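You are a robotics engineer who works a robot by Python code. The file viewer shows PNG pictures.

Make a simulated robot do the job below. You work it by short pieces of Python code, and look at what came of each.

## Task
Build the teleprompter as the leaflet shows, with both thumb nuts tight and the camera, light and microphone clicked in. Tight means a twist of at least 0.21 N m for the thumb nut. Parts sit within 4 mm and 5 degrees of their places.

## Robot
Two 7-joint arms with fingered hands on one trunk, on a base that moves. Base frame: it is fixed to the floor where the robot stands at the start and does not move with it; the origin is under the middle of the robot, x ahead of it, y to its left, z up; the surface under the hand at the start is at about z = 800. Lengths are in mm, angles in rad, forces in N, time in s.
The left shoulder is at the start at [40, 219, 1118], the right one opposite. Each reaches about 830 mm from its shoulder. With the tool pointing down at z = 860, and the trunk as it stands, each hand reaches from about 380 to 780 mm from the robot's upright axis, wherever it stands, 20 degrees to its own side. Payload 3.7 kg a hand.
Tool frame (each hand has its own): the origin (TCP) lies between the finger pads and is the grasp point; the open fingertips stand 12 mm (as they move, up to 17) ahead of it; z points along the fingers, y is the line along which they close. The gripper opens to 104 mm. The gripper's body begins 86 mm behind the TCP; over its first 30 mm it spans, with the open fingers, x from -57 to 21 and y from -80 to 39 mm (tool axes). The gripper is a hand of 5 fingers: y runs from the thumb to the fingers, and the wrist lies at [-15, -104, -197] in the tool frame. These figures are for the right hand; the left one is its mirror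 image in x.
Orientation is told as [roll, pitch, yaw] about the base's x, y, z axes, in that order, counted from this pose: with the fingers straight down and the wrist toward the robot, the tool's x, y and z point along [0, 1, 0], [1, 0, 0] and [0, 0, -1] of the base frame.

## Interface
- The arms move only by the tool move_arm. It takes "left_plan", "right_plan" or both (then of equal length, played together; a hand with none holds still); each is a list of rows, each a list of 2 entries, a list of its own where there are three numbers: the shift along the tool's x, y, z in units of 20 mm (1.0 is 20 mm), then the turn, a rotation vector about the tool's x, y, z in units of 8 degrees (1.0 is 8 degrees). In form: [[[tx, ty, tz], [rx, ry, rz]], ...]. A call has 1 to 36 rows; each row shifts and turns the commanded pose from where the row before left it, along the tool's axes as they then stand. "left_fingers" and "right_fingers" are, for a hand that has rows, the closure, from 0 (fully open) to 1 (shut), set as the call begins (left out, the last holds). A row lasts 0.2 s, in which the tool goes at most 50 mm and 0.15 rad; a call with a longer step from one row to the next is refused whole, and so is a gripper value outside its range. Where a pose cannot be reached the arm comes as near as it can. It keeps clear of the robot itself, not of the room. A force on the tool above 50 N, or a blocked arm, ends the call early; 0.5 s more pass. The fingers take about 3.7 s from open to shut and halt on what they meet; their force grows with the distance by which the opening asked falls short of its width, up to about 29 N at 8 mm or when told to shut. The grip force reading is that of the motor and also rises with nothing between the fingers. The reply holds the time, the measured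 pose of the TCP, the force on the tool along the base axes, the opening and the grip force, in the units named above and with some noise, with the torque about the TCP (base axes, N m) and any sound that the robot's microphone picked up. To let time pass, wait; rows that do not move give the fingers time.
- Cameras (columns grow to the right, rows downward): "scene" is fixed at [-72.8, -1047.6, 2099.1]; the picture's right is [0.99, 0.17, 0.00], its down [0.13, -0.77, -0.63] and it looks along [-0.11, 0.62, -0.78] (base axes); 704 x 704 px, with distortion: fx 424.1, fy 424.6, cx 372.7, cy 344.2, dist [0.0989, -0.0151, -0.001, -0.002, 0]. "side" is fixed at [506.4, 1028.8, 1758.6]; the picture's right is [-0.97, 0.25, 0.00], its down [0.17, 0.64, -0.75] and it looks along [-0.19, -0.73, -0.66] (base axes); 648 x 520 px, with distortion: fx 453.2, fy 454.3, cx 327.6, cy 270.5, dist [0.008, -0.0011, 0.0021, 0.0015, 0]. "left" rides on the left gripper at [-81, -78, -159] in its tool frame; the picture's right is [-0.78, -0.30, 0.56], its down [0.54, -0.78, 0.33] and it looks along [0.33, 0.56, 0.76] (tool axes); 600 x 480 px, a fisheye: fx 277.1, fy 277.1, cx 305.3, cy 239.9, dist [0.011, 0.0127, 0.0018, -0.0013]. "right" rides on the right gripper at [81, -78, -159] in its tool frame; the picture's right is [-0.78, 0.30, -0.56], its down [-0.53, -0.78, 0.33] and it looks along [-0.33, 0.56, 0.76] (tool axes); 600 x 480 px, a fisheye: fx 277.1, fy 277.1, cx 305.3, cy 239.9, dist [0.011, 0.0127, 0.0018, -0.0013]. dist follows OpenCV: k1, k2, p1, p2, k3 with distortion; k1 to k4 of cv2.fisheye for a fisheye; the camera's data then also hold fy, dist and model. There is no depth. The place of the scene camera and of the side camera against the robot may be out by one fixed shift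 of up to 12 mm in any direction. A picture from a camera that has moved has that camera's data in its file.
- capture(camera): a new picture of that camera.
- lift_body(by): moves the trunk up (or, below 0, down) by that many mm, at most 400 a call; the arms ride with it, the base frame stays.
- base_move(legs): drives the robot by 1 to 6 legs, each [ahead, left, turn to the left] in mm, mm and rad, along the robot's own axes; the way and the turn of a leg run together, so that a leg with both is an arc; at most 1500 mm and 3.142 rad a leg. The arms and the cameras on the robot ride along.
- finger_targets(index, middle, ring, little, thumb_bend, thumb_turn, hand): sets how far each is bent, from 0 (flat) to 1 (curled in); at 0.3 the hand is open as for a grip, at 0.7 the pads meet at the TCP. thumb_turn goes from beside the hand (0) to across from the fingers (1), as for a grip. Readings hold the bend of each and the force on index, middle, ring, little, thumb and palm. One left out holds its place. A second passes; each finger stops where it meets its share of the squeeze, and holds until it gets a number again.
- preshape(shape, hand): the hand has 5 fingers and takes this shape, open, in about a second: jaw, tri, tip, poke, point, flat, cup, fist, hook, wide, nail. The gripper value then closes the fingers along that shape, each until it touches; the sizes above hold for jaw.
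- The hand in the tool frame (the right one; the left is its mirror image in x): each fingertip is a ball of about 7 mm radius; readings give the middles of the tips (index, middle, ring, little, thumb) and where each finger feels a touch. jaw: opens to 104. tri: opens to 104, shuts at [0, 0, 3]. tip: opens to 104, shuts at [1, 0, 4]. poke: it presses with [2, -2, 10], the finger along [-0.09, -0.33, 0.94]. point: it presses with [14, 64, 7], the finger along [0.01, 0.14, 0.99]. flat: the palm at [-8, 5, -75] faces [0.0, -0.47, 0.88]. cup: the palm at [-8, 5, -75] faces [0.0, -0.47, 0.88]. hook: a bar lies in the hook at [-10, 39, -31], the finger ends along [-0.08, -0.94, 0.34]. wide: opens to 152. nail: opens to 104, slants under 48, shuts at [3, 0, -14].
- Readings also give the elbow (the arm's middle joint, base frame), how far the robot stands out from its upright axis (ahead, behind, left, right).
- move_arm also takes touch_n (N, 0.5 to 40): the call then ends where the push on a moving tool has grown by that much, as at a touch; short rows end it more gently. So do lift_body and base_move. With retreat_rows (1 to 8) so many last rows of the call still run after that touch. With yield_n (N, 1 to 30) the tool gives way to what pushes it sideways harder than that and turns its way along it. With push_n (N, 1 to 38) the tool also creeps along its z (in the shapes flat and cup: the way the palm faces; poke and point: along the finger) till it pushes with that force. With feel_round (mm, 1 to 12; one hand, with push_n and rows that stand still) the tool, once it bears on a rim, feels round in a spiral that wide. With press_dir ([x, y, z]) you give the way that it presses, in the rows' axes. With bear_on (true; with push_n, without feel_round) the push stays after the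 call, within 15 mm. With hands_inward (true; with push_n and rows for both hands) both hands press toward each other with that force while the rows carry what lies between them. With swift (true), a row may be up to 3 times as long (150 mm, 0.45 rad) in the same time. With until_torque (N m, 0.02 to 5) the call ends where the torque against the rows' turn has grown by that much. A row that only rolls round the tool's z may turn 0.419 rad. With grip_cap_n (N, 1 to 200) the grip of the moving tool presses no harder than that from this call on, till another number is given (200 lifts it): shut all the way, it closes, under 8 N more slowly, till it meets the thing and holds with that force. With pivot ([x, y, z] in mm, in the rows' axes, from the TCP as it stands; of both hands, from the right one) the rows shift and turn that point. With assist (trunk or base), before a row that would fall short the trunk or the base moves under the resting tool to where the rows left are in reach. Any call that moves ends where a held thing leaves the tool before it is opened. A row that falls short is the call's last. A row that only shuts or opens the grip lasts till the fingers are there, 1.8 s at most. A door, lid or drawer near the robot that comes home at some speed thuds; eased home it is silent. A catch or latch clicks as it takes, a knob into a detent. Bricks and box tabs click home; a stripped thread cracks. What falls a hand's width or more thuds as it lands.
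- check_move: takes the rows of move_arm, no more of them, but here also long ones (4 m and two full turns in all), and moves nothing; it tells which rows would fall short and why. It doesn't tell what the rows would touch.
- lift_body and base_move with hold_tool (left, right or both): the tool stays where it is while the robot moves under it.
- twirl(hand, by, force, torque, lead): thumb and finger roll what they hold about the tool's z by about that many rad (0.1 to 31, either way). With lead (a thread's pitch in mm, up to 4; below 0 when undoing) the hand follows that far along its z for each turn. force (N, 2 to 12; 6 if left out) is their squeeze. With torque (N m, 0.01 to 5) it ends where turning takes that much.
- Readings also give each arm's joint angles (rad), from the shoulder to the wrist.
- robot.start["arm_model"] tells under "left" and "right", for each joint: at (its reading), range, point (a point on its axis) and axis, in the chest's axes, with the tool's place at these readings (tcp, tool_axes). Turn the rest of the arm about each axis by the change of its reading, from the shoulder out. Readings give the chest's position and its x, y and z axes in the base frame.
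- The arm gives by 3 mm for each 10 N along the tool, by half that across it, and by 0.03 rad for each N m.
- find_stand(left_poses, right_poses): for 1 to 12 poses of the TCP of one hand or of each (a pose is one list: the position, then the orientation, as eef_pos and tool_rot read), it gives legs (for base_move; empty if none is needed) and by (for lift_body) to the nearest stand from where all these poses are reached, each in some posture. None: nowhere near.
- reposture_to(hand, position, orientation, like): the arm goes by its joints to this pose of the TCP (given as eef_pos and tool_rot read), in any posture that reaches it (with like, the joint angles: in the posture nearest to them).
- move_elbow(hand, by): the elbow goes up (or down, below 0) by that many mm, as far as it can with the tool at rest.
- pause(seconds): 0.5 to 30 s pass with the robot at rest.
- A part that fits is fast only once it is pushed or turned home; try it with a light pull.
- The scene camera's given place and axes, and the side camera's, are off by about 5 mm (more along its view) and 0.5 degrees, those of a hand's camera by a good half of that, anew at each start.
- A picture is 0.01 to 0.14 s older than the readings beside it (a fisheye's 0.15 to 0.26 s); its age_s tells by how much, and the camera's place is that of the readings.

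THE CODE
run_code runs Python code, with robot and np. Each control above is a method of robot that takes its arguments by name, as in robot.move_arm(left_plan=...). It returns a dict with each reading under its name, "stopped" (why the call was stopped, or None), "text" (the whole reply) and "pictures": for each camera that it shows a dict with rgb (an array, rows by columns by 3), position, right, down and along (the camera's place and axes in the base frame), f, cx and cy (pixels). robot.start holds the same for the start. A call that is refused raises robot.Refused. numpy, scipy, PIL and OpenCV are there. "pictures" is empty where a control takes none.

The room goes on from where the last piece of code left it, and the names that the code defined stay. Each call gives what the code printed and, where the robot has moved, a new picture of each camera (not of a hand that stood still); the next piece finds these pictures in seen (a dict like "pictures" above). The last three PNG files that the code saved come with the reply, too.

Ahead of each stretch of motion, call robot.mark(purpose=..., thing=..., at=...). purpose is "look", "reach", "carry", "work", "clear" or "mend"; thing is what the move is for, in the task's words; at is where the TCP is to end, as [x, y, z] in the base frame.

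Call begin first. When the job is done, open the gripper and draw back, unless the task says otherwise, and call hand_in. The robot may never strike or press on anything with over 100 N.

Request:
begin()

```text
The code runs in /workdir/runs/start0.
t: 0.0
left_eef_pos: [344.0, 369.6, 1109.7]
left_tool_rot: [-0.003, 0.003, 0.001]
left_contact_force: [0.1, -0.2, 0.4]
left_ft_torque: [0.0, 0.03, 0.02]
left_opening: 103.6
left_grip_force: 0.0
left_shape: jaw
left_bend: [0.3, 0.3, 0.3, 0.3, 0.3, 0.97]
left_finger forces: [0.1, 0.1, 0.0, 0.0, 0.1, 0.1]
left_fingertips: [[-6.5, 58.2, 2.9], [10.6, 58.5, 4.3], [27.8, 59.4, 0.1], [42.4, 57.4, -19.1], [0.4, -58.4, 2.1]]
left_joint angles: [0.586, 1.679, 0.115, 2.171, 1.691, -1.555, 0.609]
left_elbow: [36.1, 533.7, 1160.1]
right_eef_pos: [424.1, 45.3, 1042.8]
right_tool_rot: [0.0, 0.002, 0.0]
right_contact_force: [0.4, 0.6, -0.3]
right_ft_torque: [0.01, -0.02, 0.01]
right_opening: 103.6
right_grip_force: 0.0
right_shape: jaw
right_bend: [0.3, 0.3, 0.3, 0.3, 0.3, 0.97]
right_finger forces: [0.0, 0.0, 0.0, 0.1, 0.0, 0.0]
right_fingertips: [[6.8, 57.6, 3.2], [-10.7, 58.1, 4.2], [-28.2, 59.3, 0.0], [-43.7, 56.8, -19.6], [0.1, -59.5, 2.6]]
right_joint angles: [1.902, 0.208, -1.487, 1.883, -1.859, 1.679, -1.494]
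right_elbow: [338.9, -264.5, 1223.5]
trunk travel left (down, up): [-355.0, 116.0]
robot x, y, heading: [0.2, 1.5, 0.003]
stands out: [500.0, 371.0, 606.0, 318.0]
chest position: [1.0, 2.9, 1116.4]
chest axes: [[1.0, 0.0, -0.001], [0.0, 1.0, -0.002], [0.001, 0.002, 1.0]]
at 0 s; pictures: scene, right, left, side
```

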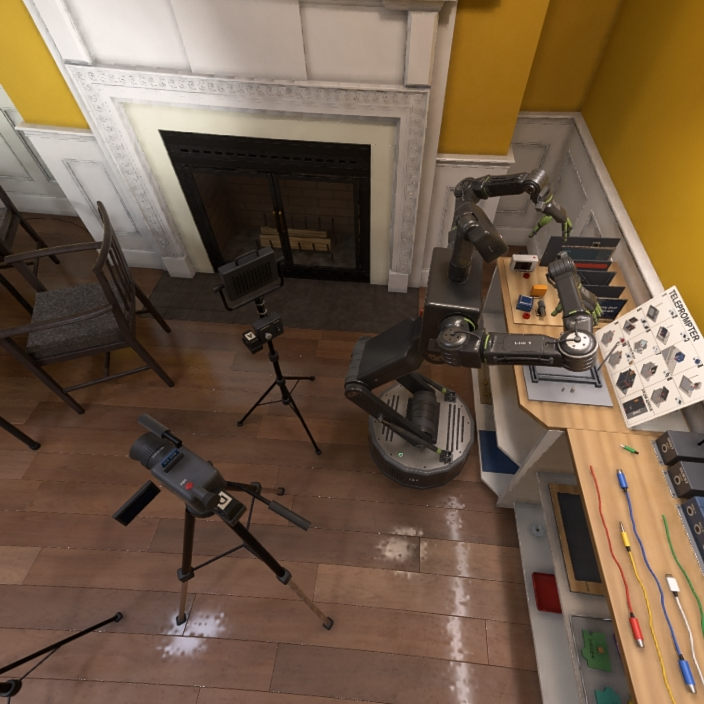

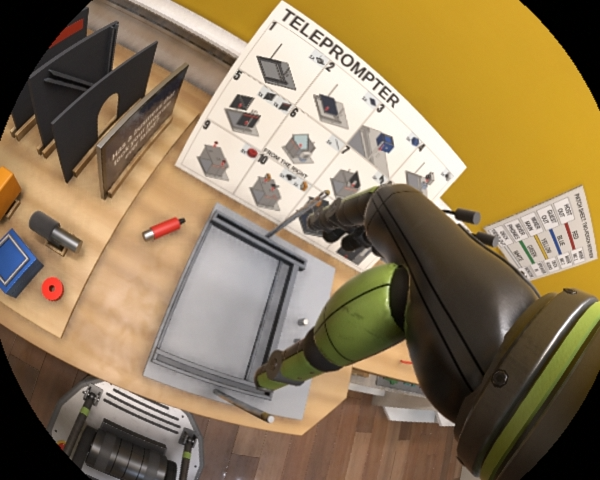

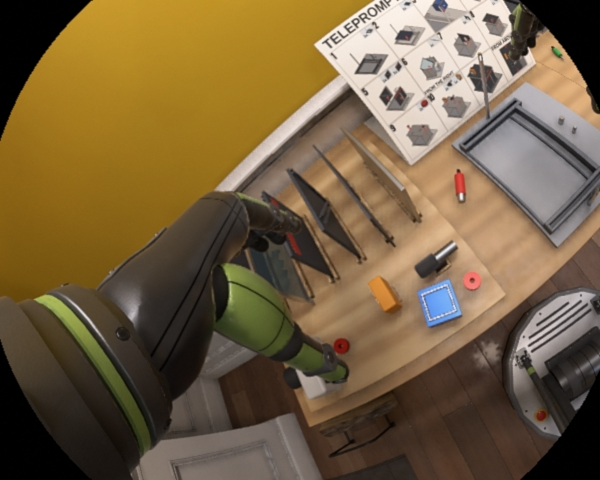

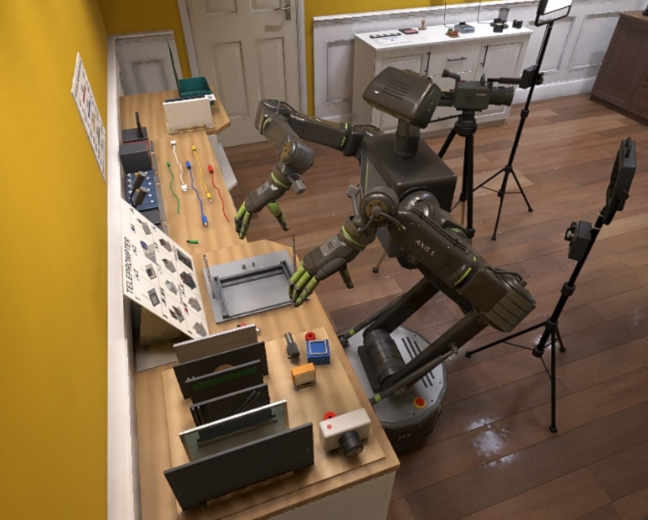

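```python
import cv2, os, pickle
from PIL import Image
S=robot.start
print(S.keys())
print(S['text'] if 'text' in S else '')
P=S['pictures']
for k,v in P.items():
    print(k,{a:(b if a!='rgb' else b.shape) for a,b in v.items()})
    Image.fromarray(v['rgb']).save(f'start_{k}.png')
print(S['arm_model'])
def crop(img,x0,y0,x1,y1,s,name):
    im=Image.fromarray(img[y0:y1,x0:x1]).resize((int((x1-x0)*s),int((y1-y0)*s)),Image.BICUBIC)
    im.save(name)
crop(P['right']['rgb'],170,0,470,280,4,'a.png')
crop(P['left']['rgb'],300,0,560,180,4,'b.png')
crop(P['scene']['rgb'],490,220,704,440,5,'c.png')
print(os.getcwd())
```

```text
dict_keys(['stopped', 'text', 't', 'left_eef_pos', 'left_tool_rot', 'left_contact_force', 'left_ft_torque', 'left_opening', 'left_grip_force', 'left_shape', 'left_bend', 'left_finger forces', 'left_fingertips', 'left_joint angles', 'left_elbow', 'right_eef_pos', 'right_tool_rot', 'right_contact_force', 'right_ft_torque', 'right_opening', 'right_grip_force', 'right_shape', 'right_bend', 'right_finger forces', 'right_fingertips', 'right_joint angles', 'right_elbow', 'trunk travel left (down, up)', 'robot x, y, heading', 'stands out', 'chest position', 'chest axes', 'pictures', 'arm_model'])
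t: 0.0
left_eef_pos: [344.0, 369.6, 1109.7]
left_tool_rot: [-0.003, 0.003, 0.001]
left_contact_force: [0.1, -0.2, 0.4]
left_ft_torque: [0.0, 0.03, 0.02]
left_opening: 103.6
left_grip_force: 0.0
left_shape: jaw
left_bend: [0.3, 0.3, 0.3, 0.3, 0.3, 0.97]
left_finger forces: [0.1, 0.1, 0.0, 0.0, 0.1, 0.1]
left_fingertips: [[-6.5, 58.2, 2.9], [10.6, 58.5, 4.3], [27.8, 59.4, 0.1], [42.4, 57.4, -19.1], [0.4, -58.4, 2.1]]
left_joint angles: [0.586, 1.679, 0.115, 2.171, 1.691, -1.555, 0.609]
left_elbow: [36.1, 533.7, 1160.1]
right_eef_pos: [424.1, 45.3, 1042.8]
right_tool_rot: [0.0, 0.002, 0.0]
right_contact_force: [0.4, 0.6, -0.3]
right_ft_torque: [0.01, -0.02, 0.01]
right_opening: 103.6
right_grip_force: 0.0
right_shape: jaw
right_bend: [0.3, 0.3, 0.3, 0.3, 0.3, 0.97]
right_finger forces: [0.0, 0.0, 0.0, 0.1, 0.0, 0.0]
right_fingertips: [[6.8, 57.6, 3.2], [-10.7, 58.1, 4.2], [-28.2, 59.3, 0.0], [-43.7, 56.8, -19.6], [0.1, -59.5, 2.6]]
right_joint angles: [1.902, 0.208, -1.487, 1.883, -1.859, 1.679, -1.494]
right_elbow: [338.9, -264.5, 1223.5]
trunk travel left (down, up): [-355.0, 116.0]
robot x, y, heading: [0.2, 1.5, 0.003]
stands out: [500.0, 371.0, 606.0, 318.0]
chest position: [1.0, 2.9, 1116.4]
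chest axes: [[1.0, 0.0, -0.001], [0.0, 1.0, -0.002], [0.001, 0.002, 1.0]]
scene {'position': array([  -72.8, -1047.6,  2099.1]), 'right': array([0.9856, 0.1692, 0.    ]), 'down': array([ 0.132 , -0.7689, -0.6256]), 'along': array([-0.1058,  0.6166, -0.7802]), 'f': 424.1, 'cx': 372.7, 'cy': 344.2, 'fy': 424.6, 'dist': array([ 0.0989, -0.0151, -0.001 , -0.002 ,  0.    ]), 'model': 'radial', 'age_s': 0.122, 'rgb': (704, 704, 3)}
right {'position': array([ 346.7,  125.6, 1202.2]), 'right': array([ 0.297 , -0.7757,  0.5569]), 'down': array([-0.7768, -0.5355, -0.3316]), 'along': array([ 0.5554, -0.3341, -0.7615]), 'f': 277.1, 'cx': 305.3, 'cy': 239.9, 'fy': 277.1, 'dist': array([ 0.011 ,  0.0127,  0.0018, -0.0013]), 'model': 'fisheye', 'age_s': 0.18, 'rgb': (480, 600, 3)}
left {'position': array([ 265.9,  288.8, 1270.1]), 'right': array([-0.2978, -0.7766, -0.5553]), 'down': array([-0.7762,  0.5355, -0.3327]), 'along': array([ 0.5557,  0.3319, -0.7622]), 'f': 277.1, 'cx': 305.3, 'cy': 239.9, 'fy': 277.1, 'dist': array([ 0.011 ,  0.0127,  0.0018, -0.0013]), 'model': 'fisheye', 'age_s': 0.241, 'rgb': (480, 600, 3)}
side {'position': array([ 506.4, 1028.8, 1758.6]), 'right': array([-0.9677,  0.2521,  0.    ]), 'down': array([ 0.1659,  0.6369, -0.7529]), 'along': array([-0.1898, -0.7286, -0.6581]), 'f': 453.2, 'cx': 327.6, 'cy': 270.5, 'fy': 454.3, 'dist': array([ 0.008 , -0.0011,  0.0021,  0.0015,  0.    ]), 'model': 'radial', 'age_s': 0.098, 'rgb': (520, 648, 3)}
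{'left': {'at': [0.58591, 1.6797, 0.11554, 2.17171, 1.69122, -1.55509, 0.60877], 'range': [[-1.15192, 2.96706], [-0.40143, 2.56563], [-2.56563, 2.56563], [0.03491, 2.51327], [-2.86234, 2.86234], [-2.00713, 2.00713], [-3.00197, 3.00197]], 'point': [[38.9, 148.4, 0.9], [38.9, 216.9, 1.1], [33.2, 311.5, 9.9], [35.1, 531.9, 43.3], [104.9, 494.4, 97.1], [237.1, 380.3, 192.7], [270.3, 380.4, 148.8]], 'axis': [[0.0, -1.0, -0.002], [0.8327, -0.0011, 0.5537], [0.0602, -0.9939, -0.0925], [0.6428, 0.1095, -0.7581], [-0.6639, 0.5734, -0.4801], [-0.4566, -0.8192, -0.3469], [-0.6026, -0.0021, 0.798]], 'slides': [False, False, False, False, False, False, False], 'tcp': [341.8, 365.8, -4.5], 'tool_axes': [[0.0002, 1.0, 0.0028], [1.0, -0.0002, 0.001], [0.001, 0.0028, -1.0]]}, 'right': {'at': [1.90311, 0.20769, -1.48632, 1.88286, -1.85843, 1.67901, -1.49487], 'range': [[-1.15192, 2.96706], [-0.40143, 2.56563], [-2.56563, 2.56563], [0.03491, 2.51327], [-2.86234, 2.86234], [-2.00713, 2.00713], [-3.00197, 3.00197]], 'point': [[38.9, -152.8, 0.3], [38.9, -221.3, 0.2], [126.9, -241.0, 30.6], [335.6, -267.5, 104.6], [342.4, -172.6, 115.7], [317.5, 24.8, 124.4], [350.6, 24.9, 80.5]], 'axis': [[0.0, -1.0, -0.002], [0.3271, 0.0019, -0.945], [0.9247, -0.2069, 0.3197], [-0.3424, -0.0845, 0.9357], [-0.1253, 0.9912, 0.0436], [-0.7958, -0.0741, -0.6011], [0.6026, 0.0024, -0.7981]], 'slides': [False, False, False, False, False, False, False], 'tcp': [422.1, 40.4, -72.7], 'tool_axes': [[0.0, 1.0, 0.003], [1.0, 0.0, 0.001], [0.001, 0.003, -1.0]]}}
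/workdir/runs/start0
at 0 s; pictures: a.png, b.png, c.png
```

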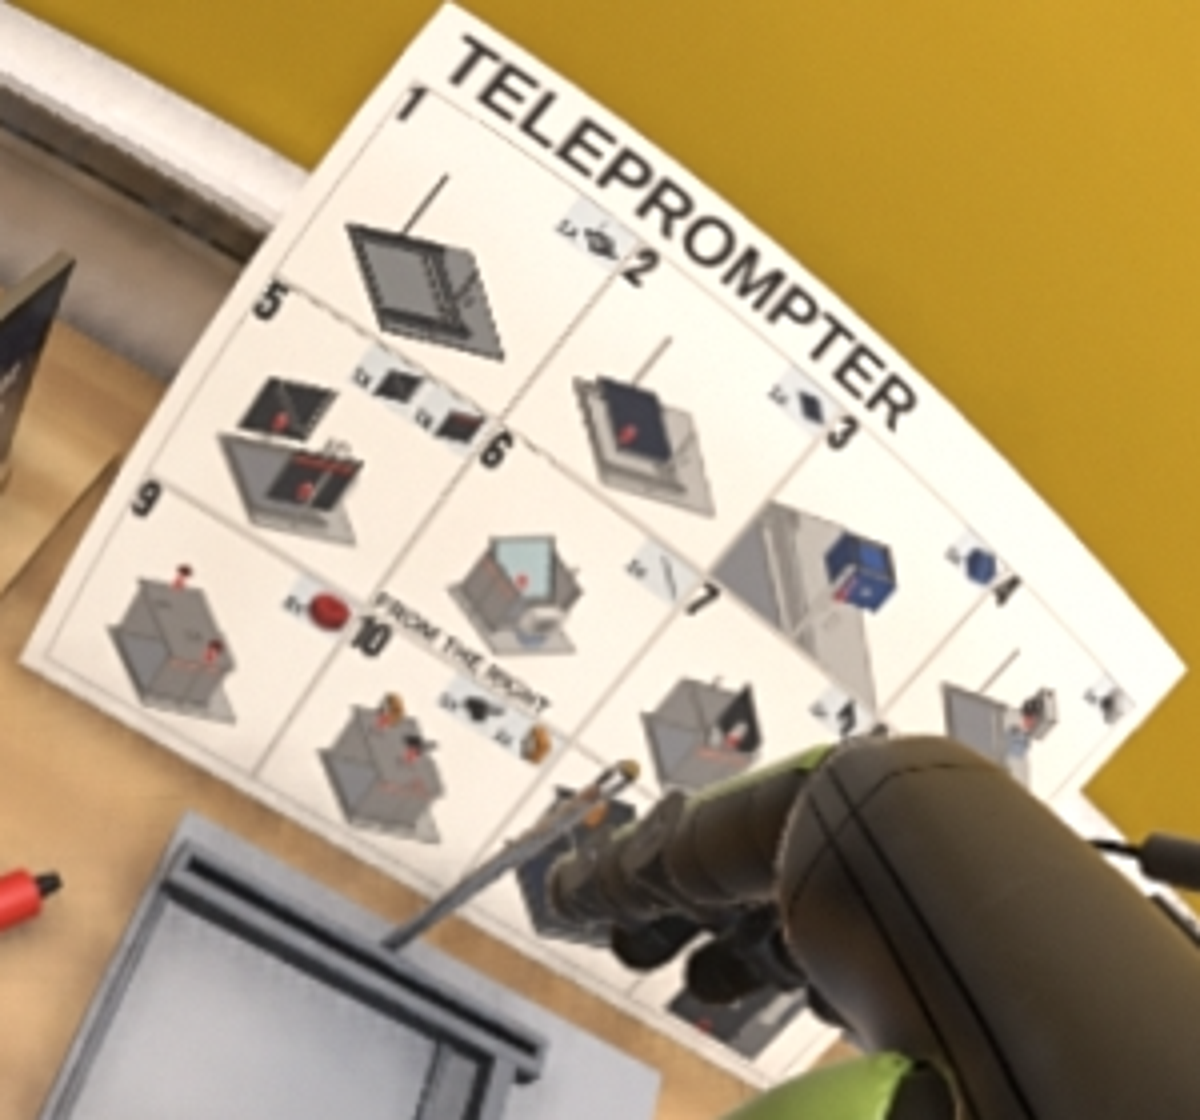

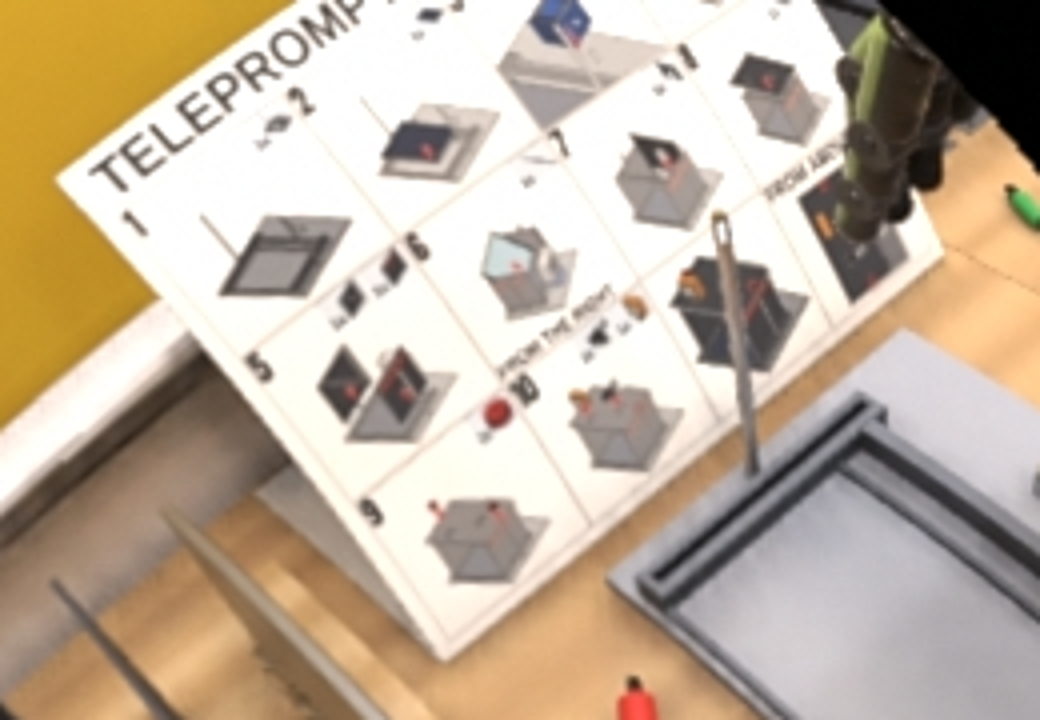

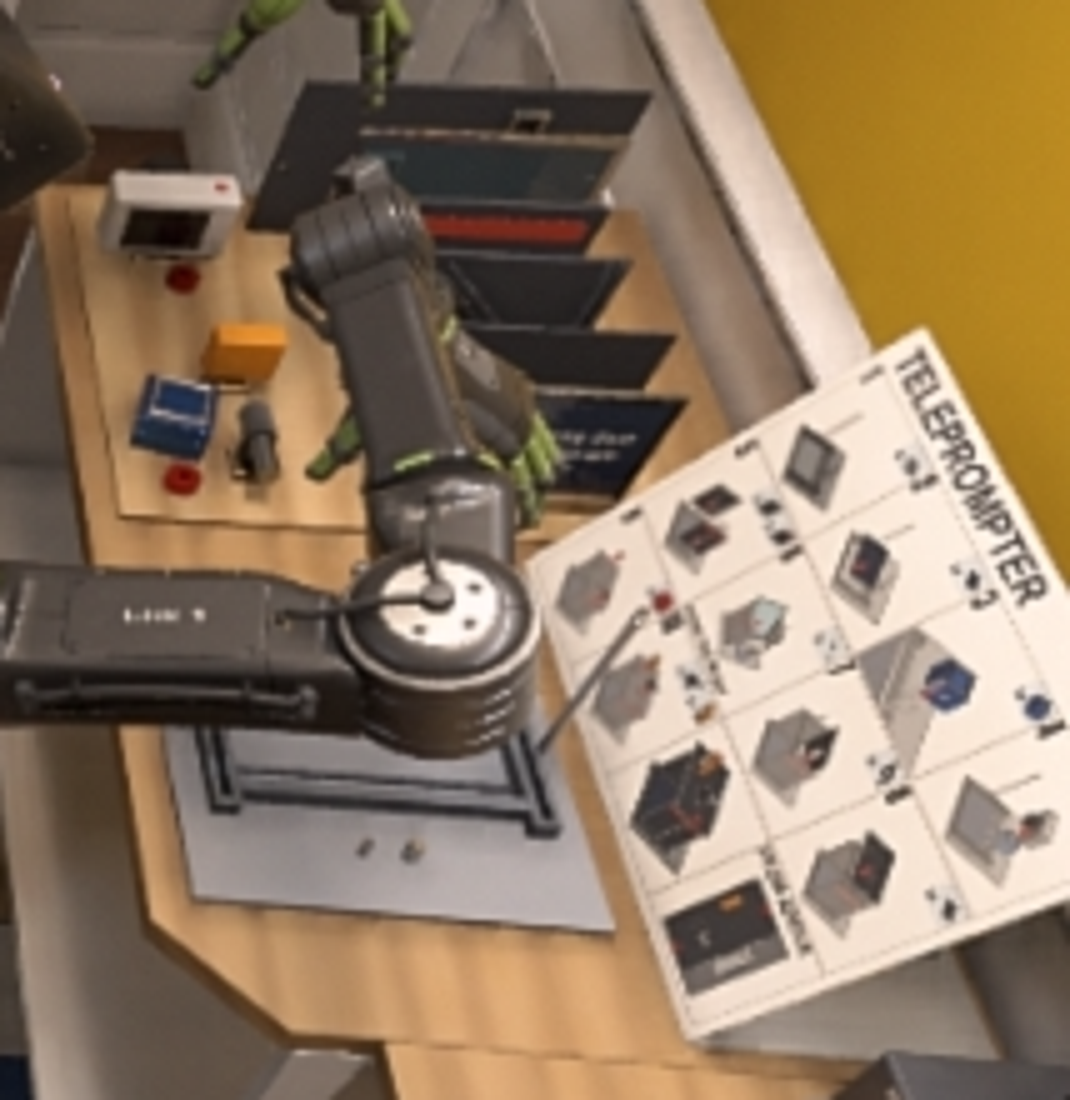

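```python
lib = r'''
import cv2, os, pickle, numpy as np
from PIL import Image, ImageDraw
from scipy.spatial.transform import Rotation as Rot
from scipy.optimize import least_squares
np.set_printoptions(precision=3,suppress=True,linewidth=160)
A=lambda *a: np.array(a[0] if len(a)==1 else a,float)
def camR(c): return np.stack([c['right'],c['down'],c['along']])
def proj(c,X):
    X=np.asarray(X,float); sh=X.shape[:-1]
    p=(X.reshape(-1,3)-c['position'])@camR(c).T
    d=c['dist']
    if c['model']=='fisheye':
        r=np.hypot(p[:,0],p[:,1])+1e-12; th=np.arctan2(r,p[:,2])
        td=th*(1+d[0]*th**2+d[1]*th**4+d[2]*th**6+d[3]*th**8)
        u=p[:,0]/r*td; v=p[:,1]/r*td
    else:
        x=p[:,0]/p[:,2]; y=p[:,1]/p[:,2]; r2=x*x+y*y
        k=1+d[0]*r2+d[1]*r2**2+d[4]*r2**3
        u=x*k+2*d[2]*x*y+d[3]*(r2+2*x*x); v=y*k+d[2]*(r2+2*y*y)+2*d[3]*x*y
    return np.stack([u*c['f']+c['cx'],v*c['fy']+c['cy']],-1).reshape(*sh,2)
def ray(c,uv):
    u=(uv[0]-c['cx'])/c['f']; v=(uv[1]-c['cy'])/c['fy']; d=c['dist']
    if c['model']=='fisheye':
        td=np.hypot(u,v)+1e-12; th=td
        for i in range(20): th=td/(1+d[0]*th**2+d[1]*th**4+d[2]*th**6+d[3]*th**8)
        p=np.array([u/td*np.sin(th),v/td*np.sin(th),np.cos(th)])
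    else:
        x,y=u,v
        for i in range(30):
            r2=x*x+y*y; k=1+d[0]*r2+d[1]*r2**2+d[4]*r2**3
            x=(u-2*d[2]*x*y-d[3]*(r2+2*x*x))/k; y=(v-d[2]*(r2+2*y*y)-2*d[3]*x*y)/k
        p=np.array([x,y,1.]); p/=np.linalg.norm(p)
    return camR(c).T@p
def onplane(c,uv,p0,n):
    r=ray(c,uv); n=A(n); t=((A(p0)-c['position'])@n)/(r@n); return c['position']+t*r
def onz(c,uv,z): return onplane(c,uv,[0,0,z],[0,0,1])
def tri(*obs,verbose=True):
    M=np.zeros((3,3)); b=np.zeros(3)
    for c,uv in obs:
        r=ray(c,uv); Q=np.eye(3)-np.outer(r,r); M+=Q; b+=Q@c['position']
    X=np.linalg.solve(M,b)
    f=lambda X: np.concatenate([proj(c,X)-A(uv) for c,uv in obs])
    X=least_squares(f,X).x
    if verbose: print('tri',X.round(1),'res',f(X).round(1))
    return X
def crop(c,x0,y0,x1,y1,s,name,pts=None,lines=None,grid=True,gamma=1.0):
    img=c['rgb'] if isinstance(c,dict) else c
    img=np.asarray(img,np.float32)
    if gamma!=1.0: img=255*(np.clip(img,0,255)/255)**gamma
    W=int((x1-x0)*s);H=int((y1-y0)*s)
    M=np.array([[1/s,0,x0],[0,1/s,y0]],float)
    o=cv2.warpAffine(img,M,(W,H),flags=cv2.INTER_CUBIC|cv2.WARP_INVERSE_MAP)
    im=Image.fromarray(np.clip(o,0,255).astype(np.uint8)); d=ImageDraw.Draw(im)
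    if grid:
        st=10 if s>=5 else (20 if s>=2.5 else 50)
        for x in range(int(np.ceil(x0/st))*st,int(x1),st):
            d.line([((x-x0)*s,0),((x-x0)*s,8)],fill=(0,255,255)); d.text(((x-x0)*s+2,8),str(x),fill=(0,255,255))
        for y in range(int(np.ceil(y0/st))*st,int(y1),st):
            d.line([(0,(y-y0)*s),(8,(y-y0)*s)],fill=(0,255,255)); d.text((10,(y-y0)*s-4),str(y),fill=(0,255,255))
    if pts is not None:
        for i,p in enumerate(pts):
            q=proj(c,p) if len(p)==3 else A(p); x,y=(q[0]-x0)*s,(q[1]-y0)*s
            d.ellipse([x-3,y-3,x+3,y+3],outline=(255,0,255)); d.text((x+4,y),str(i),fill=(255,0,255))
    if lines is not None:
        for L in lines:
            a,b=A(L[0]),A(L[1]); col=L[2] if len(L)>2 else (0,255,0)
            q=proj(c,a+np.linspace(0,1,20)[:,None]*(b-a)); q=(q-[x0,y0])*s
            d.line([tuple(z) for z in q],fill=col)
    if name: im.save(name)
    return im
def rect(c,o,ex,ey,xr,yr,s,name=None,gamma=1.0,grid=True):
    xs=np.arange(xr[0],xr[1],1/s); ys=np.arange(yr[0],yr[1],1/s)
    X=A(o)+xs[None,:,None]*A(ex)+ys[:,None,None]*A(ey)
    q=proj(c,X).astype(np.float32)
    img=np.asarray(c['rgb'],np.float32)
    if gamma!=1.0: img=255*(np.clip(img,0,255)/255)**gamma
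    out=cv2.remap(img,q[...,0],q[...,1],cv2.INTER_CUBIC)
    im=Image.fromarray(np.clip(out,0,255).astype(np.uint8)); d=ImageDraw.Draw(im)
    if grid:
        st=10 if s>=4 else (20 if s>=2 else 50)
        for x in range(int(np.ceil(xr[0]/st))*st,int(xr[1]),st):
            d.line([((x-xr[0])*s,0),((x-xr[0])*s,8)],fill=(0,255,255)); d.text(((x-xr[0])*s+2,8),str(x),fill=(0,255,255))
        for y in range(int(np.ceil(yr[0]/st))*st,int(yr[1]),st):
            d.line([(0,(y-yr[0])*s),(8,(y-yr[0])*s)],fill=(0,255,255)); d.text((10,(y-yr[0])*s-4),str(y),fill=(0,255,255))
    if name: im.save(name)
    return im
def cap(name,n=6):
    L=[]
    for i in range(n):
        r=robot.capture(camera=name); c=r['pictures'][name]; L.append(c)
    c=dict(L[-1]); c['rgb']=np.mean([np.asarray(x['rgb'],np.float32) for x in L],0)
    for k in ['position','right','down','along']: c[k]=np.mean([x[k] for x in L],0)
    c['r']={k:v for k,v in r.items() if k!='pictures'}
    return c
def hcat(ims,name):
    W=sum(i.width for i in ims);H=max(i.height for i in ims); o=Image.new('RGB',(W,H));x=0
    for i in ims: o.paste(i,(x,0)); x+=i.width
    o.save(name); return o
def vcat(ims,name):
    W=max(i.width for i in ims);H=sum(i.height for i in ims); o=Image.new('RGB',(W,H));y=0
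    for i in ims: o.paste(i,(0,y)); y+=i.height
    o.save(name); return o
'''
open('lib.py','w').write(lib); exec(lib)
import time
t0=time.time()
r=robot.capture(camera='right'); print(r.keys(), r['text'], time.time()-t0)
C0={k:cap(k,6) for k in ['scene','side','left','right']}
print(time.time()-t0, C0['right']['r'])
crop(C0['right'],130,180,370,440,4.5,'a.png',gamma=0.8)
crop(C0['right'],0,0,220,330,4,'b.png',gamma=0.7)
crop(C0['side'],140,220,400,520,4,'c.png',gamma=0.7)
```

```text
dict_keys(['stopped', 'text', 'taken', 'pictures']) taken 1.4662632942199707
16.627262115478516 {'stopped': None, 'text': 'taken', 'taken': ''}
at 0 s; pictures: a.png, b.png, c.png
```

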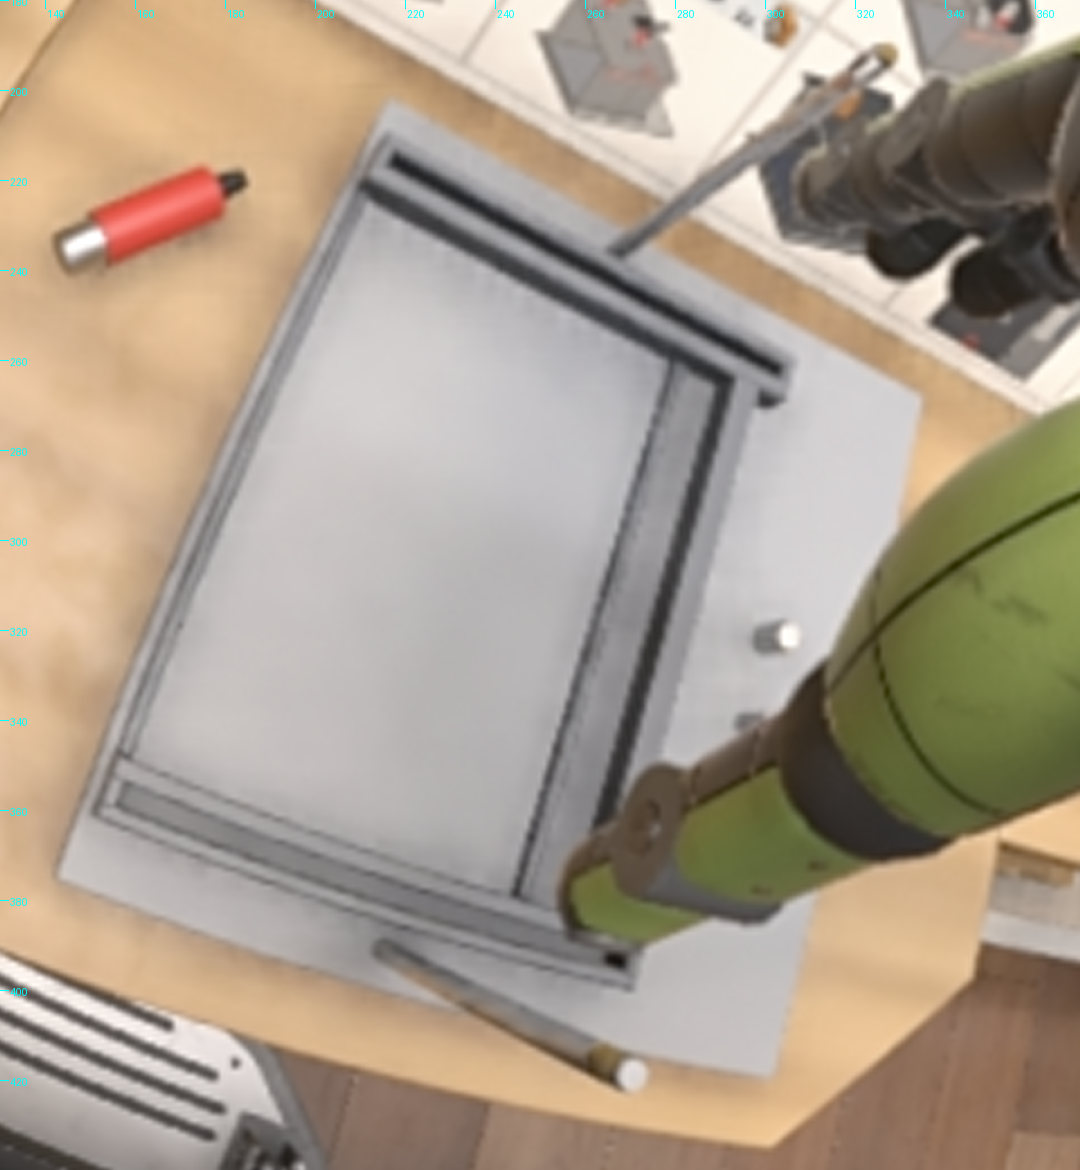

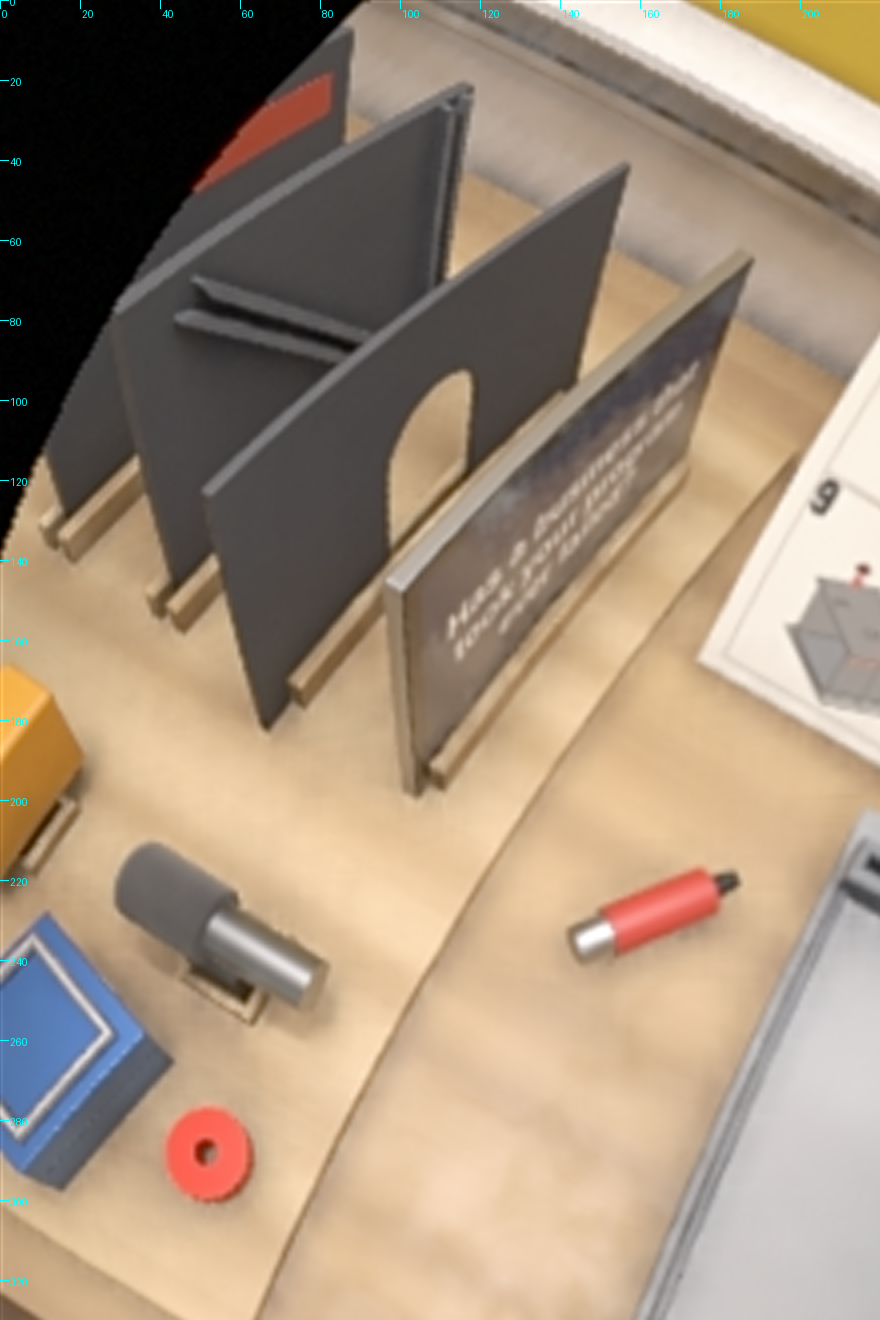

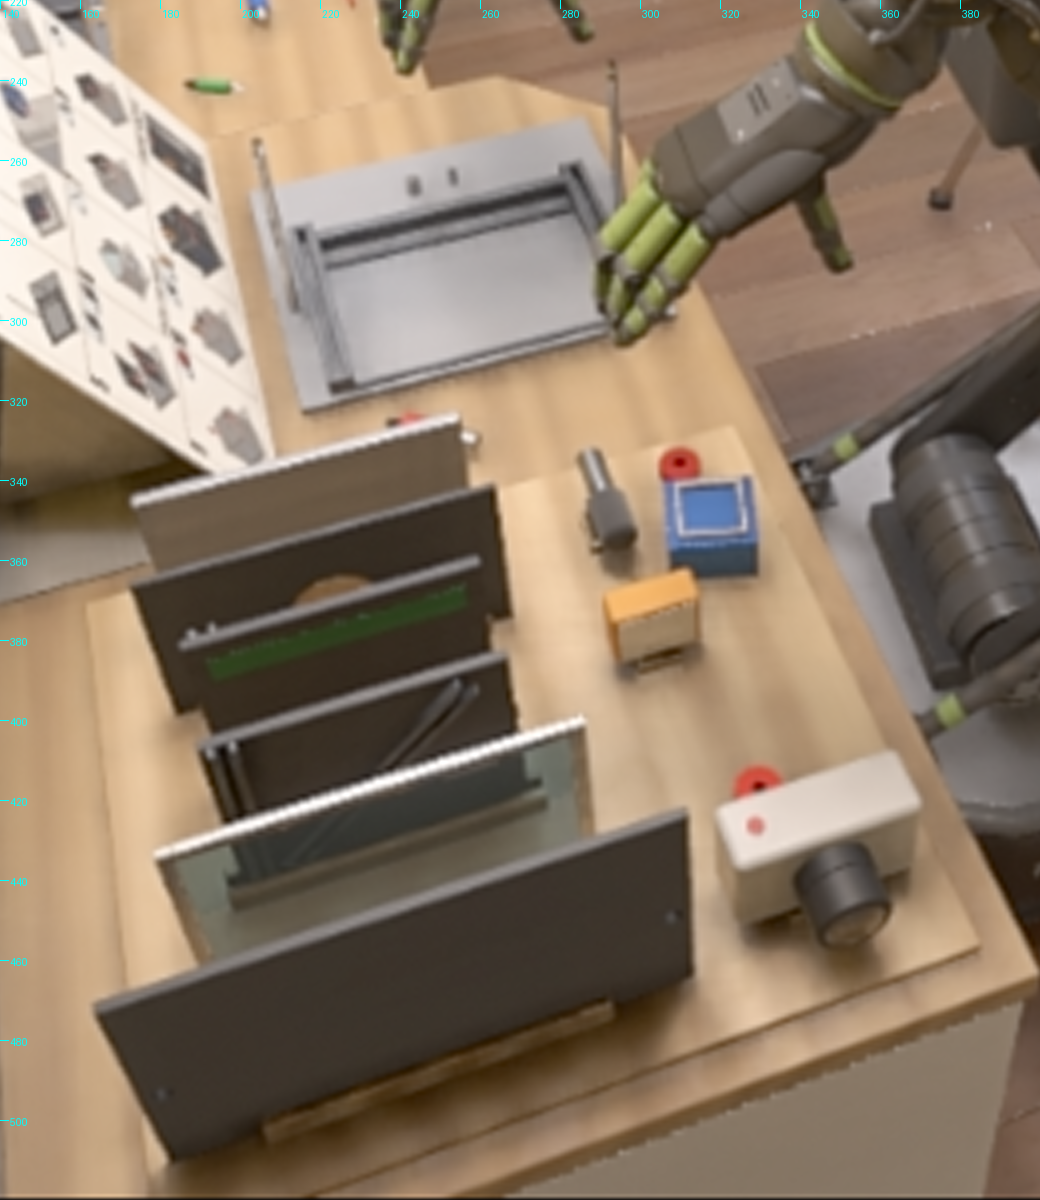

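```python
crop(C0['left'],230,110,520,420,4,'a.png',gamma=0.7)
crop(C0['left'],400,30,600,260,5,'b.png',gamma=0.8)
crop(C0['scene'],490,220,704,440,5,'c.png',gamma=0.7)
```

```text
at 0 s; pictures: a.png, b.png, c.png
```

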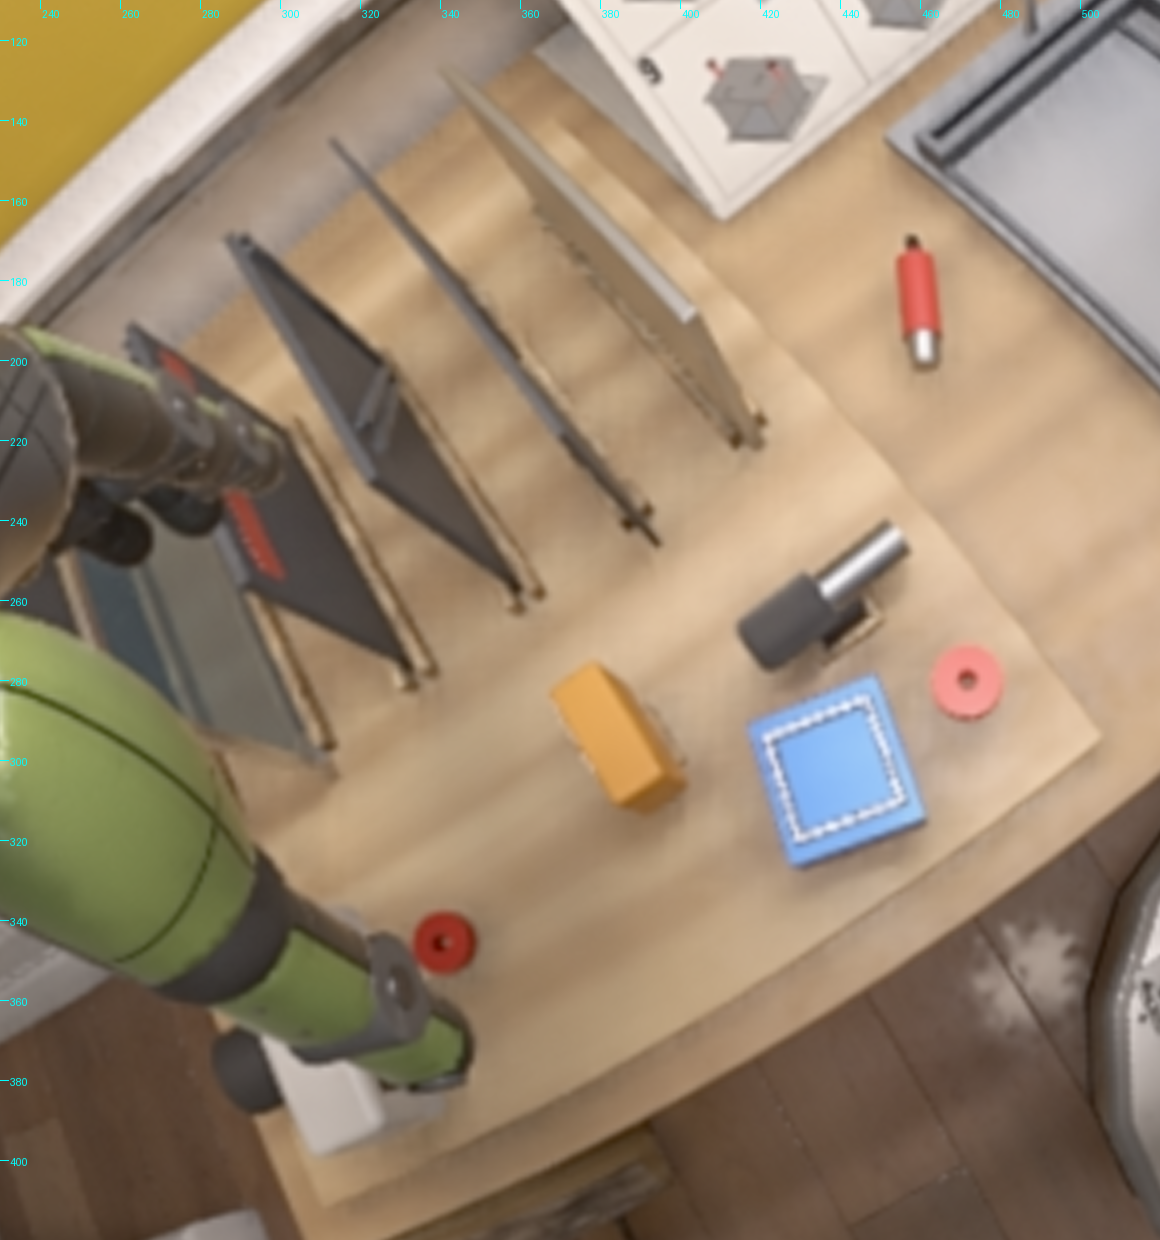

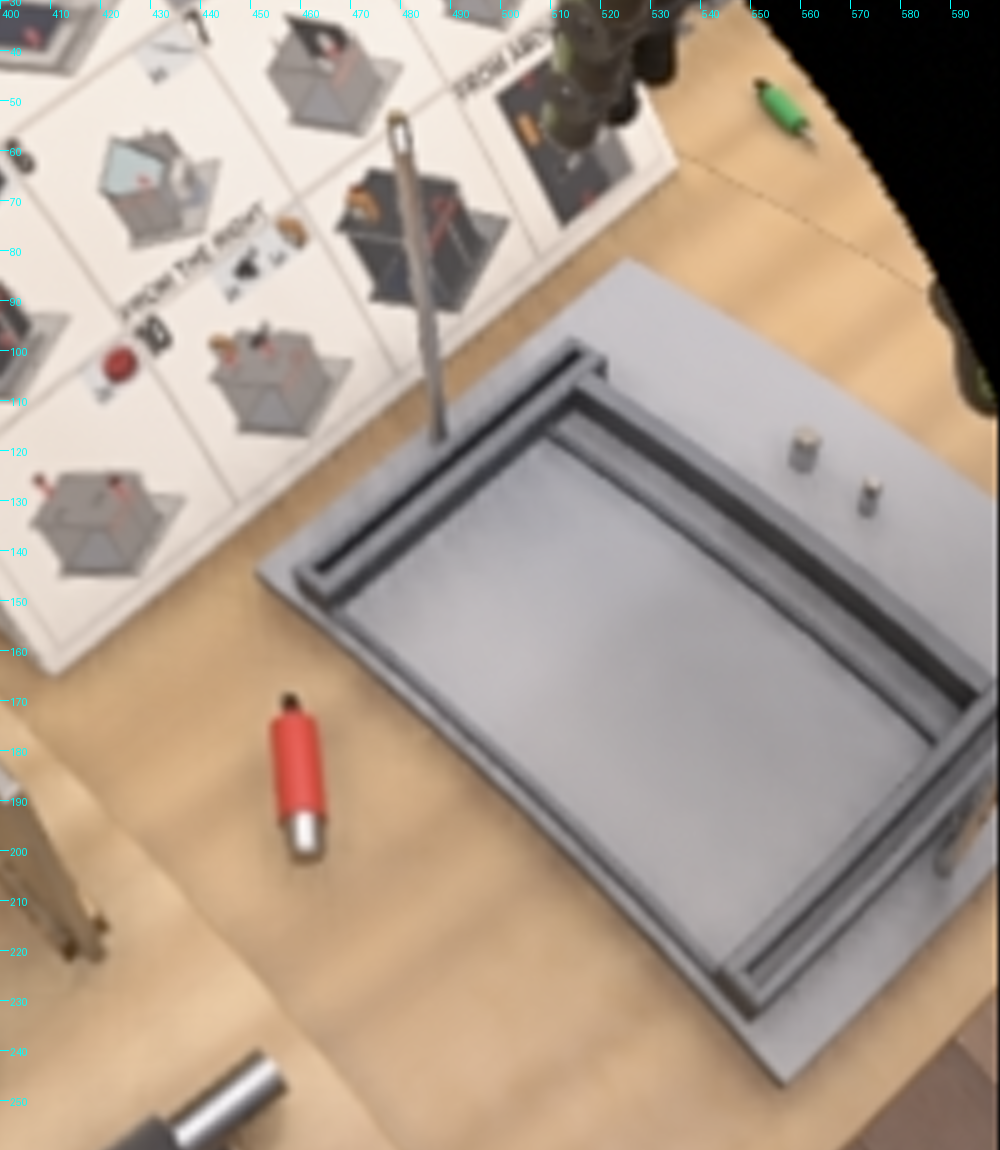

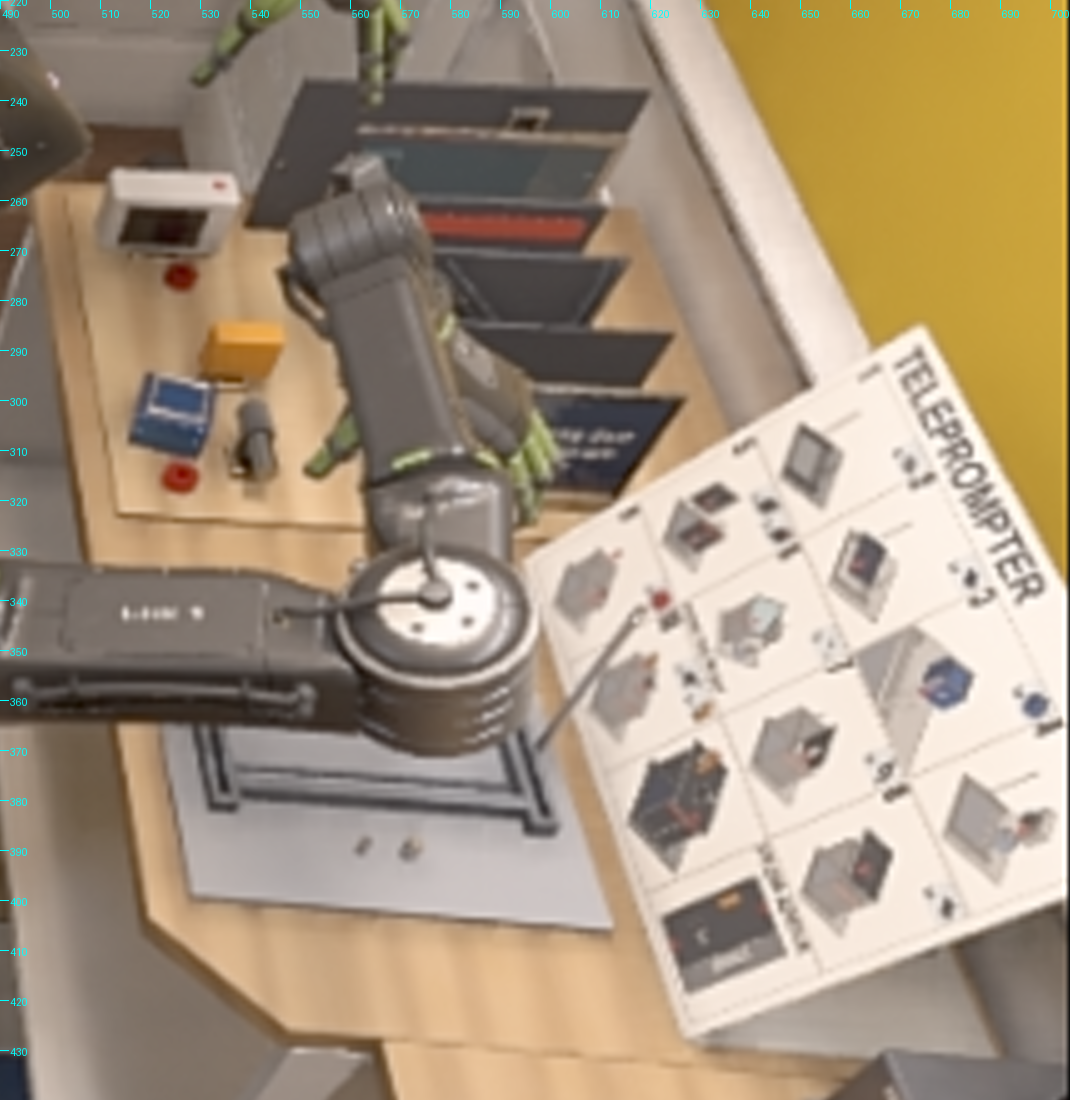

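```python
R0,L0,SC0,SD0=C0['right'],C0['left'],C0['scene'],C0['side']
def px(x,y,x0,y0,s): return (x0+x/s,y0+y/s)
sc=lambda x,y:(SC0,px(x,y,490,220,5)); sd=lambda x,y:(SD0,px(x,y,140,220,4))
la=lambda x,y:(L0,px(x,y,230,110,4)); lb=lambda x,y:(L0,px(x,y,400,30,5))
ra=lambda x,y:(R0,px(x,y,130,180,4.5)); rb=lambda x,y:(R0,px(x,y,0,0,4))
OBS={}
OBS['lf_bl']=[rb(697,661),la(722,221),sc(522,560)]
OBS['lf_tl']=[(R0,(281.3,-0.3)),(L0,(313.7,44.3)),sc(921,323)]
OBS['lf_br']=[lb(680,163),sc(690,1038),sd(205,145)]
OBS['b_fl']=[ra(387,98),lb(256,568),sd(303,408)]
OBS['b_fr']=[ra(921,399),lb(628,256),sd(249,192),sc(612,928)]
OBS['b_nr']=[ra(773,1078),sd(585,118),sc(192,894)]
OBS['b_nl']=[ra(56,876),lb(785,1082)]
OBS['rodF_top']=[ra(884,53),lb(398,118),sd(256,141),sc(641,608)]
OBS['rodN_top']=[ra(632,1075),sd(612,63)]
OBS['rodF_bot']=[ra(612,253),lb(438,438),sc(539,748),sd(297,310)]
OBS['rodN_bot']=[ra(383,948),lb(944,868)]
OBS['pinB']=[ra(788,635),lb(806,437),sd(414,179),sc(413,846)]
OBS['pinS']=[lb(873,484),sd(453,170),sc(366,841)]
OBS['nut1']=[rb(208,1153),la(968,681),sd(680,460),sc(181,475)]
OBS['nut2']=[la(443,943),sd(759,785),sc(181,274)]
OBS['tab_tn']=[rb(394,586),la(690,318),sd(458,415)]
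OBS['tab_tf']=[rb(745,257),la(443,68),sd(132,499),sc(685,397)]
OBS['back_tn']=[rb(208,492),la(563,440),sd(495,485)]
OBS['back_tf']=[rb(626,165),la(333,140),sd(131,586),sc(673,333)]
OBS['green_tn']=[rb(116,312),la(370,481),sd(479,561)]
OBS['green_tf']=[rb(464,84),la(229,236),sd(180,648),sc(627,258)]
OBS['red_tn']=[la(243,587),sd(505,655)]
OBS['red_tf']=[rb(349,28),la(131,325),sd(199,747),sc(607,205)]
OBS['glass_tf']=[sd(155,855),sc(628,141)]
OBS['glass_tn']=[sd(584,719),sc(358,128)]
OBS['top_tf']=[sd(96,1008),sc(650,89)]
OBS['top_tn']=[sd(688,811),sc(303,79)]
OBS['board_nr']=[la(1101,736),sd(733,425),sc(115,513)]
OBS['board_nl']=[la(327,1207),sd(979,946),sc(66,194)]
X={}
for k,o in OBS.items():
    print(k,end=' '); X[k]=tri(*o)
ex=X['lf_br']-X['lf_bl']; W=np.linalg.norm(ex); ex/=W
ey=X['lf_bl']-X['lf_tl']; H=np.linalg.norm(ey); ey/=H
print(W,H,ex,ey)
LF=(X['lf_tl'],ex,ey)
rect(R0,*LF,(0,W),(0,H),3.2,'a.png',grid=False)
rect(L0,*LF,(0,W),(0,H),3.2,'b.png',grid=False)
rect(SC0,*LF,(0,W),(0,H),3.2,'c.png',grid=False)
```

```text
lf_bl tri [616.6 219.  791.6] res [ 2.2  2.6 -1.4  2.2  2.6 -4.2]
lf_tl tri [ 753.9  229.1 1068.4] res [-0.4  4.6 -1.  -1.   1.2 -7.7]
lf_br tri [ 652.7 -216.5  793.5] res [ 2.   0.2  2.1 -1.1  0.1  1.7]
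b_fl tri [587.8 125.6 819.9] res [ 0.8  0.2 -0.9 -0.5  1.7  0.9]
b_fr tri [ 621.3 -135.7  798.8] res [ 0.6  1.6  1.4  0.6 -0.3  2.6  3.3 -2.3]
b_nr tri [ 334.9 -165.8  795.9] res [ 1.3 -0.2  1.5  2.   0.1 -0.5]
b_nl tri [313.1 100.4 825.3] res [-0.  -1.   1.2  0.5]
rodF_top tri [594.6  18.1 969.3] res [ 0.2  3.  -0.3 -0.5 -0.7  2.6  3.2 -4.8]
rodN_top tri [332.9  -0.7 981. ] res [ 0.4 -0.7  2.6  0. ]
rodF_bot tri [593.9  18.3 805.3] res [ 2.   2.   0.7  1.4  2.6 -4.3 -0.8  3. ]
rodN_bot tri [334.3   4.3 823.4] res [-0.1 -0.8  1.   0.3]
pinB tri [ 491.9 -101.2  811.3] res [ 1.   0.8  1.6  0.9 -0.5  3.   2.7 -1.9]
pinS tri [ 459.2 -106.9  811.9] res [ 2.2  0.3 -0.3  2.3  2.5 -1. ]
nut1 tri [346.  247.9 828.3] res [ 3.2  0.3  0.3  1.1  2.   1.7  1.7 -6.7]
nut2 tri [358.5 487.8 823.3] res [ 2.4 -0.8  0.9  1.4  1.7 -4.6]
tab_tn tri [484.9 269.2 940.5] res [ 0.9  0.6 -1.5 -0.5  2.5  0.1]
tab_tf tri [680.1 285.7 934.4] res [ 1.6  3.2 -0.3 -0.7  1.3  2.1  1.7 -7.6]
back_tn tri [471.2 330.9 945.2] res [ 1.1  1.5 -2.7 -0.9  2.6 -0.6]
back_tf tri [680.3 349.4 939.9] res [ 1.6  3.8 -1.1 -0.3  1.   0.7  1.7 -7.4]
green_tn tri [489.6 395.6 962. ] res [ 1.4  1.1 -2.1 -0.1  2.1 -0.6]
green_tf tri [650.1 411.  957.8] res [ 2.3  3.8 -1.7 -0.   1.8  0.4  1.7 -7.2]
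red_tn tri [486.7 457.5 955.6] res [-0.1 -1.3  1.6  0.7]
red_tf tri [643.4 472.5 958.8] res [ 1.9  3.8 -1.5 -0.1  1.2 -0.1  1.4 -7.1]
glass_tf tri [668.3 521.3 950.7] res [0.5 0.1 0.9 0.1]
glass_tn tri [456.3 502.7 955. ] res [0.2 0.  0.4 0.1]
top_tf tri [694.7 591.  952.3] res [0.4 0.1 0.8 0.1]
top_tn tri [417.  564.8 953.7] res [0.  0.  0.1 0. ]
board_nr tri [302.8 205.  797.3] res [ 2.5 -0.5  0.6  3.4  2.2 -2.8]
board_nl tri [265.1 599.4 807.1] res [ 2.1 -0.8  0.8  0.7  1.5 -4.1]
436.9771623807911 309.1535519881048 [ 0.083 -0.997  0.004] [-0.444 -0.033 -0.895]
at 0 s; pictures: a.png, b.png, c.png
```

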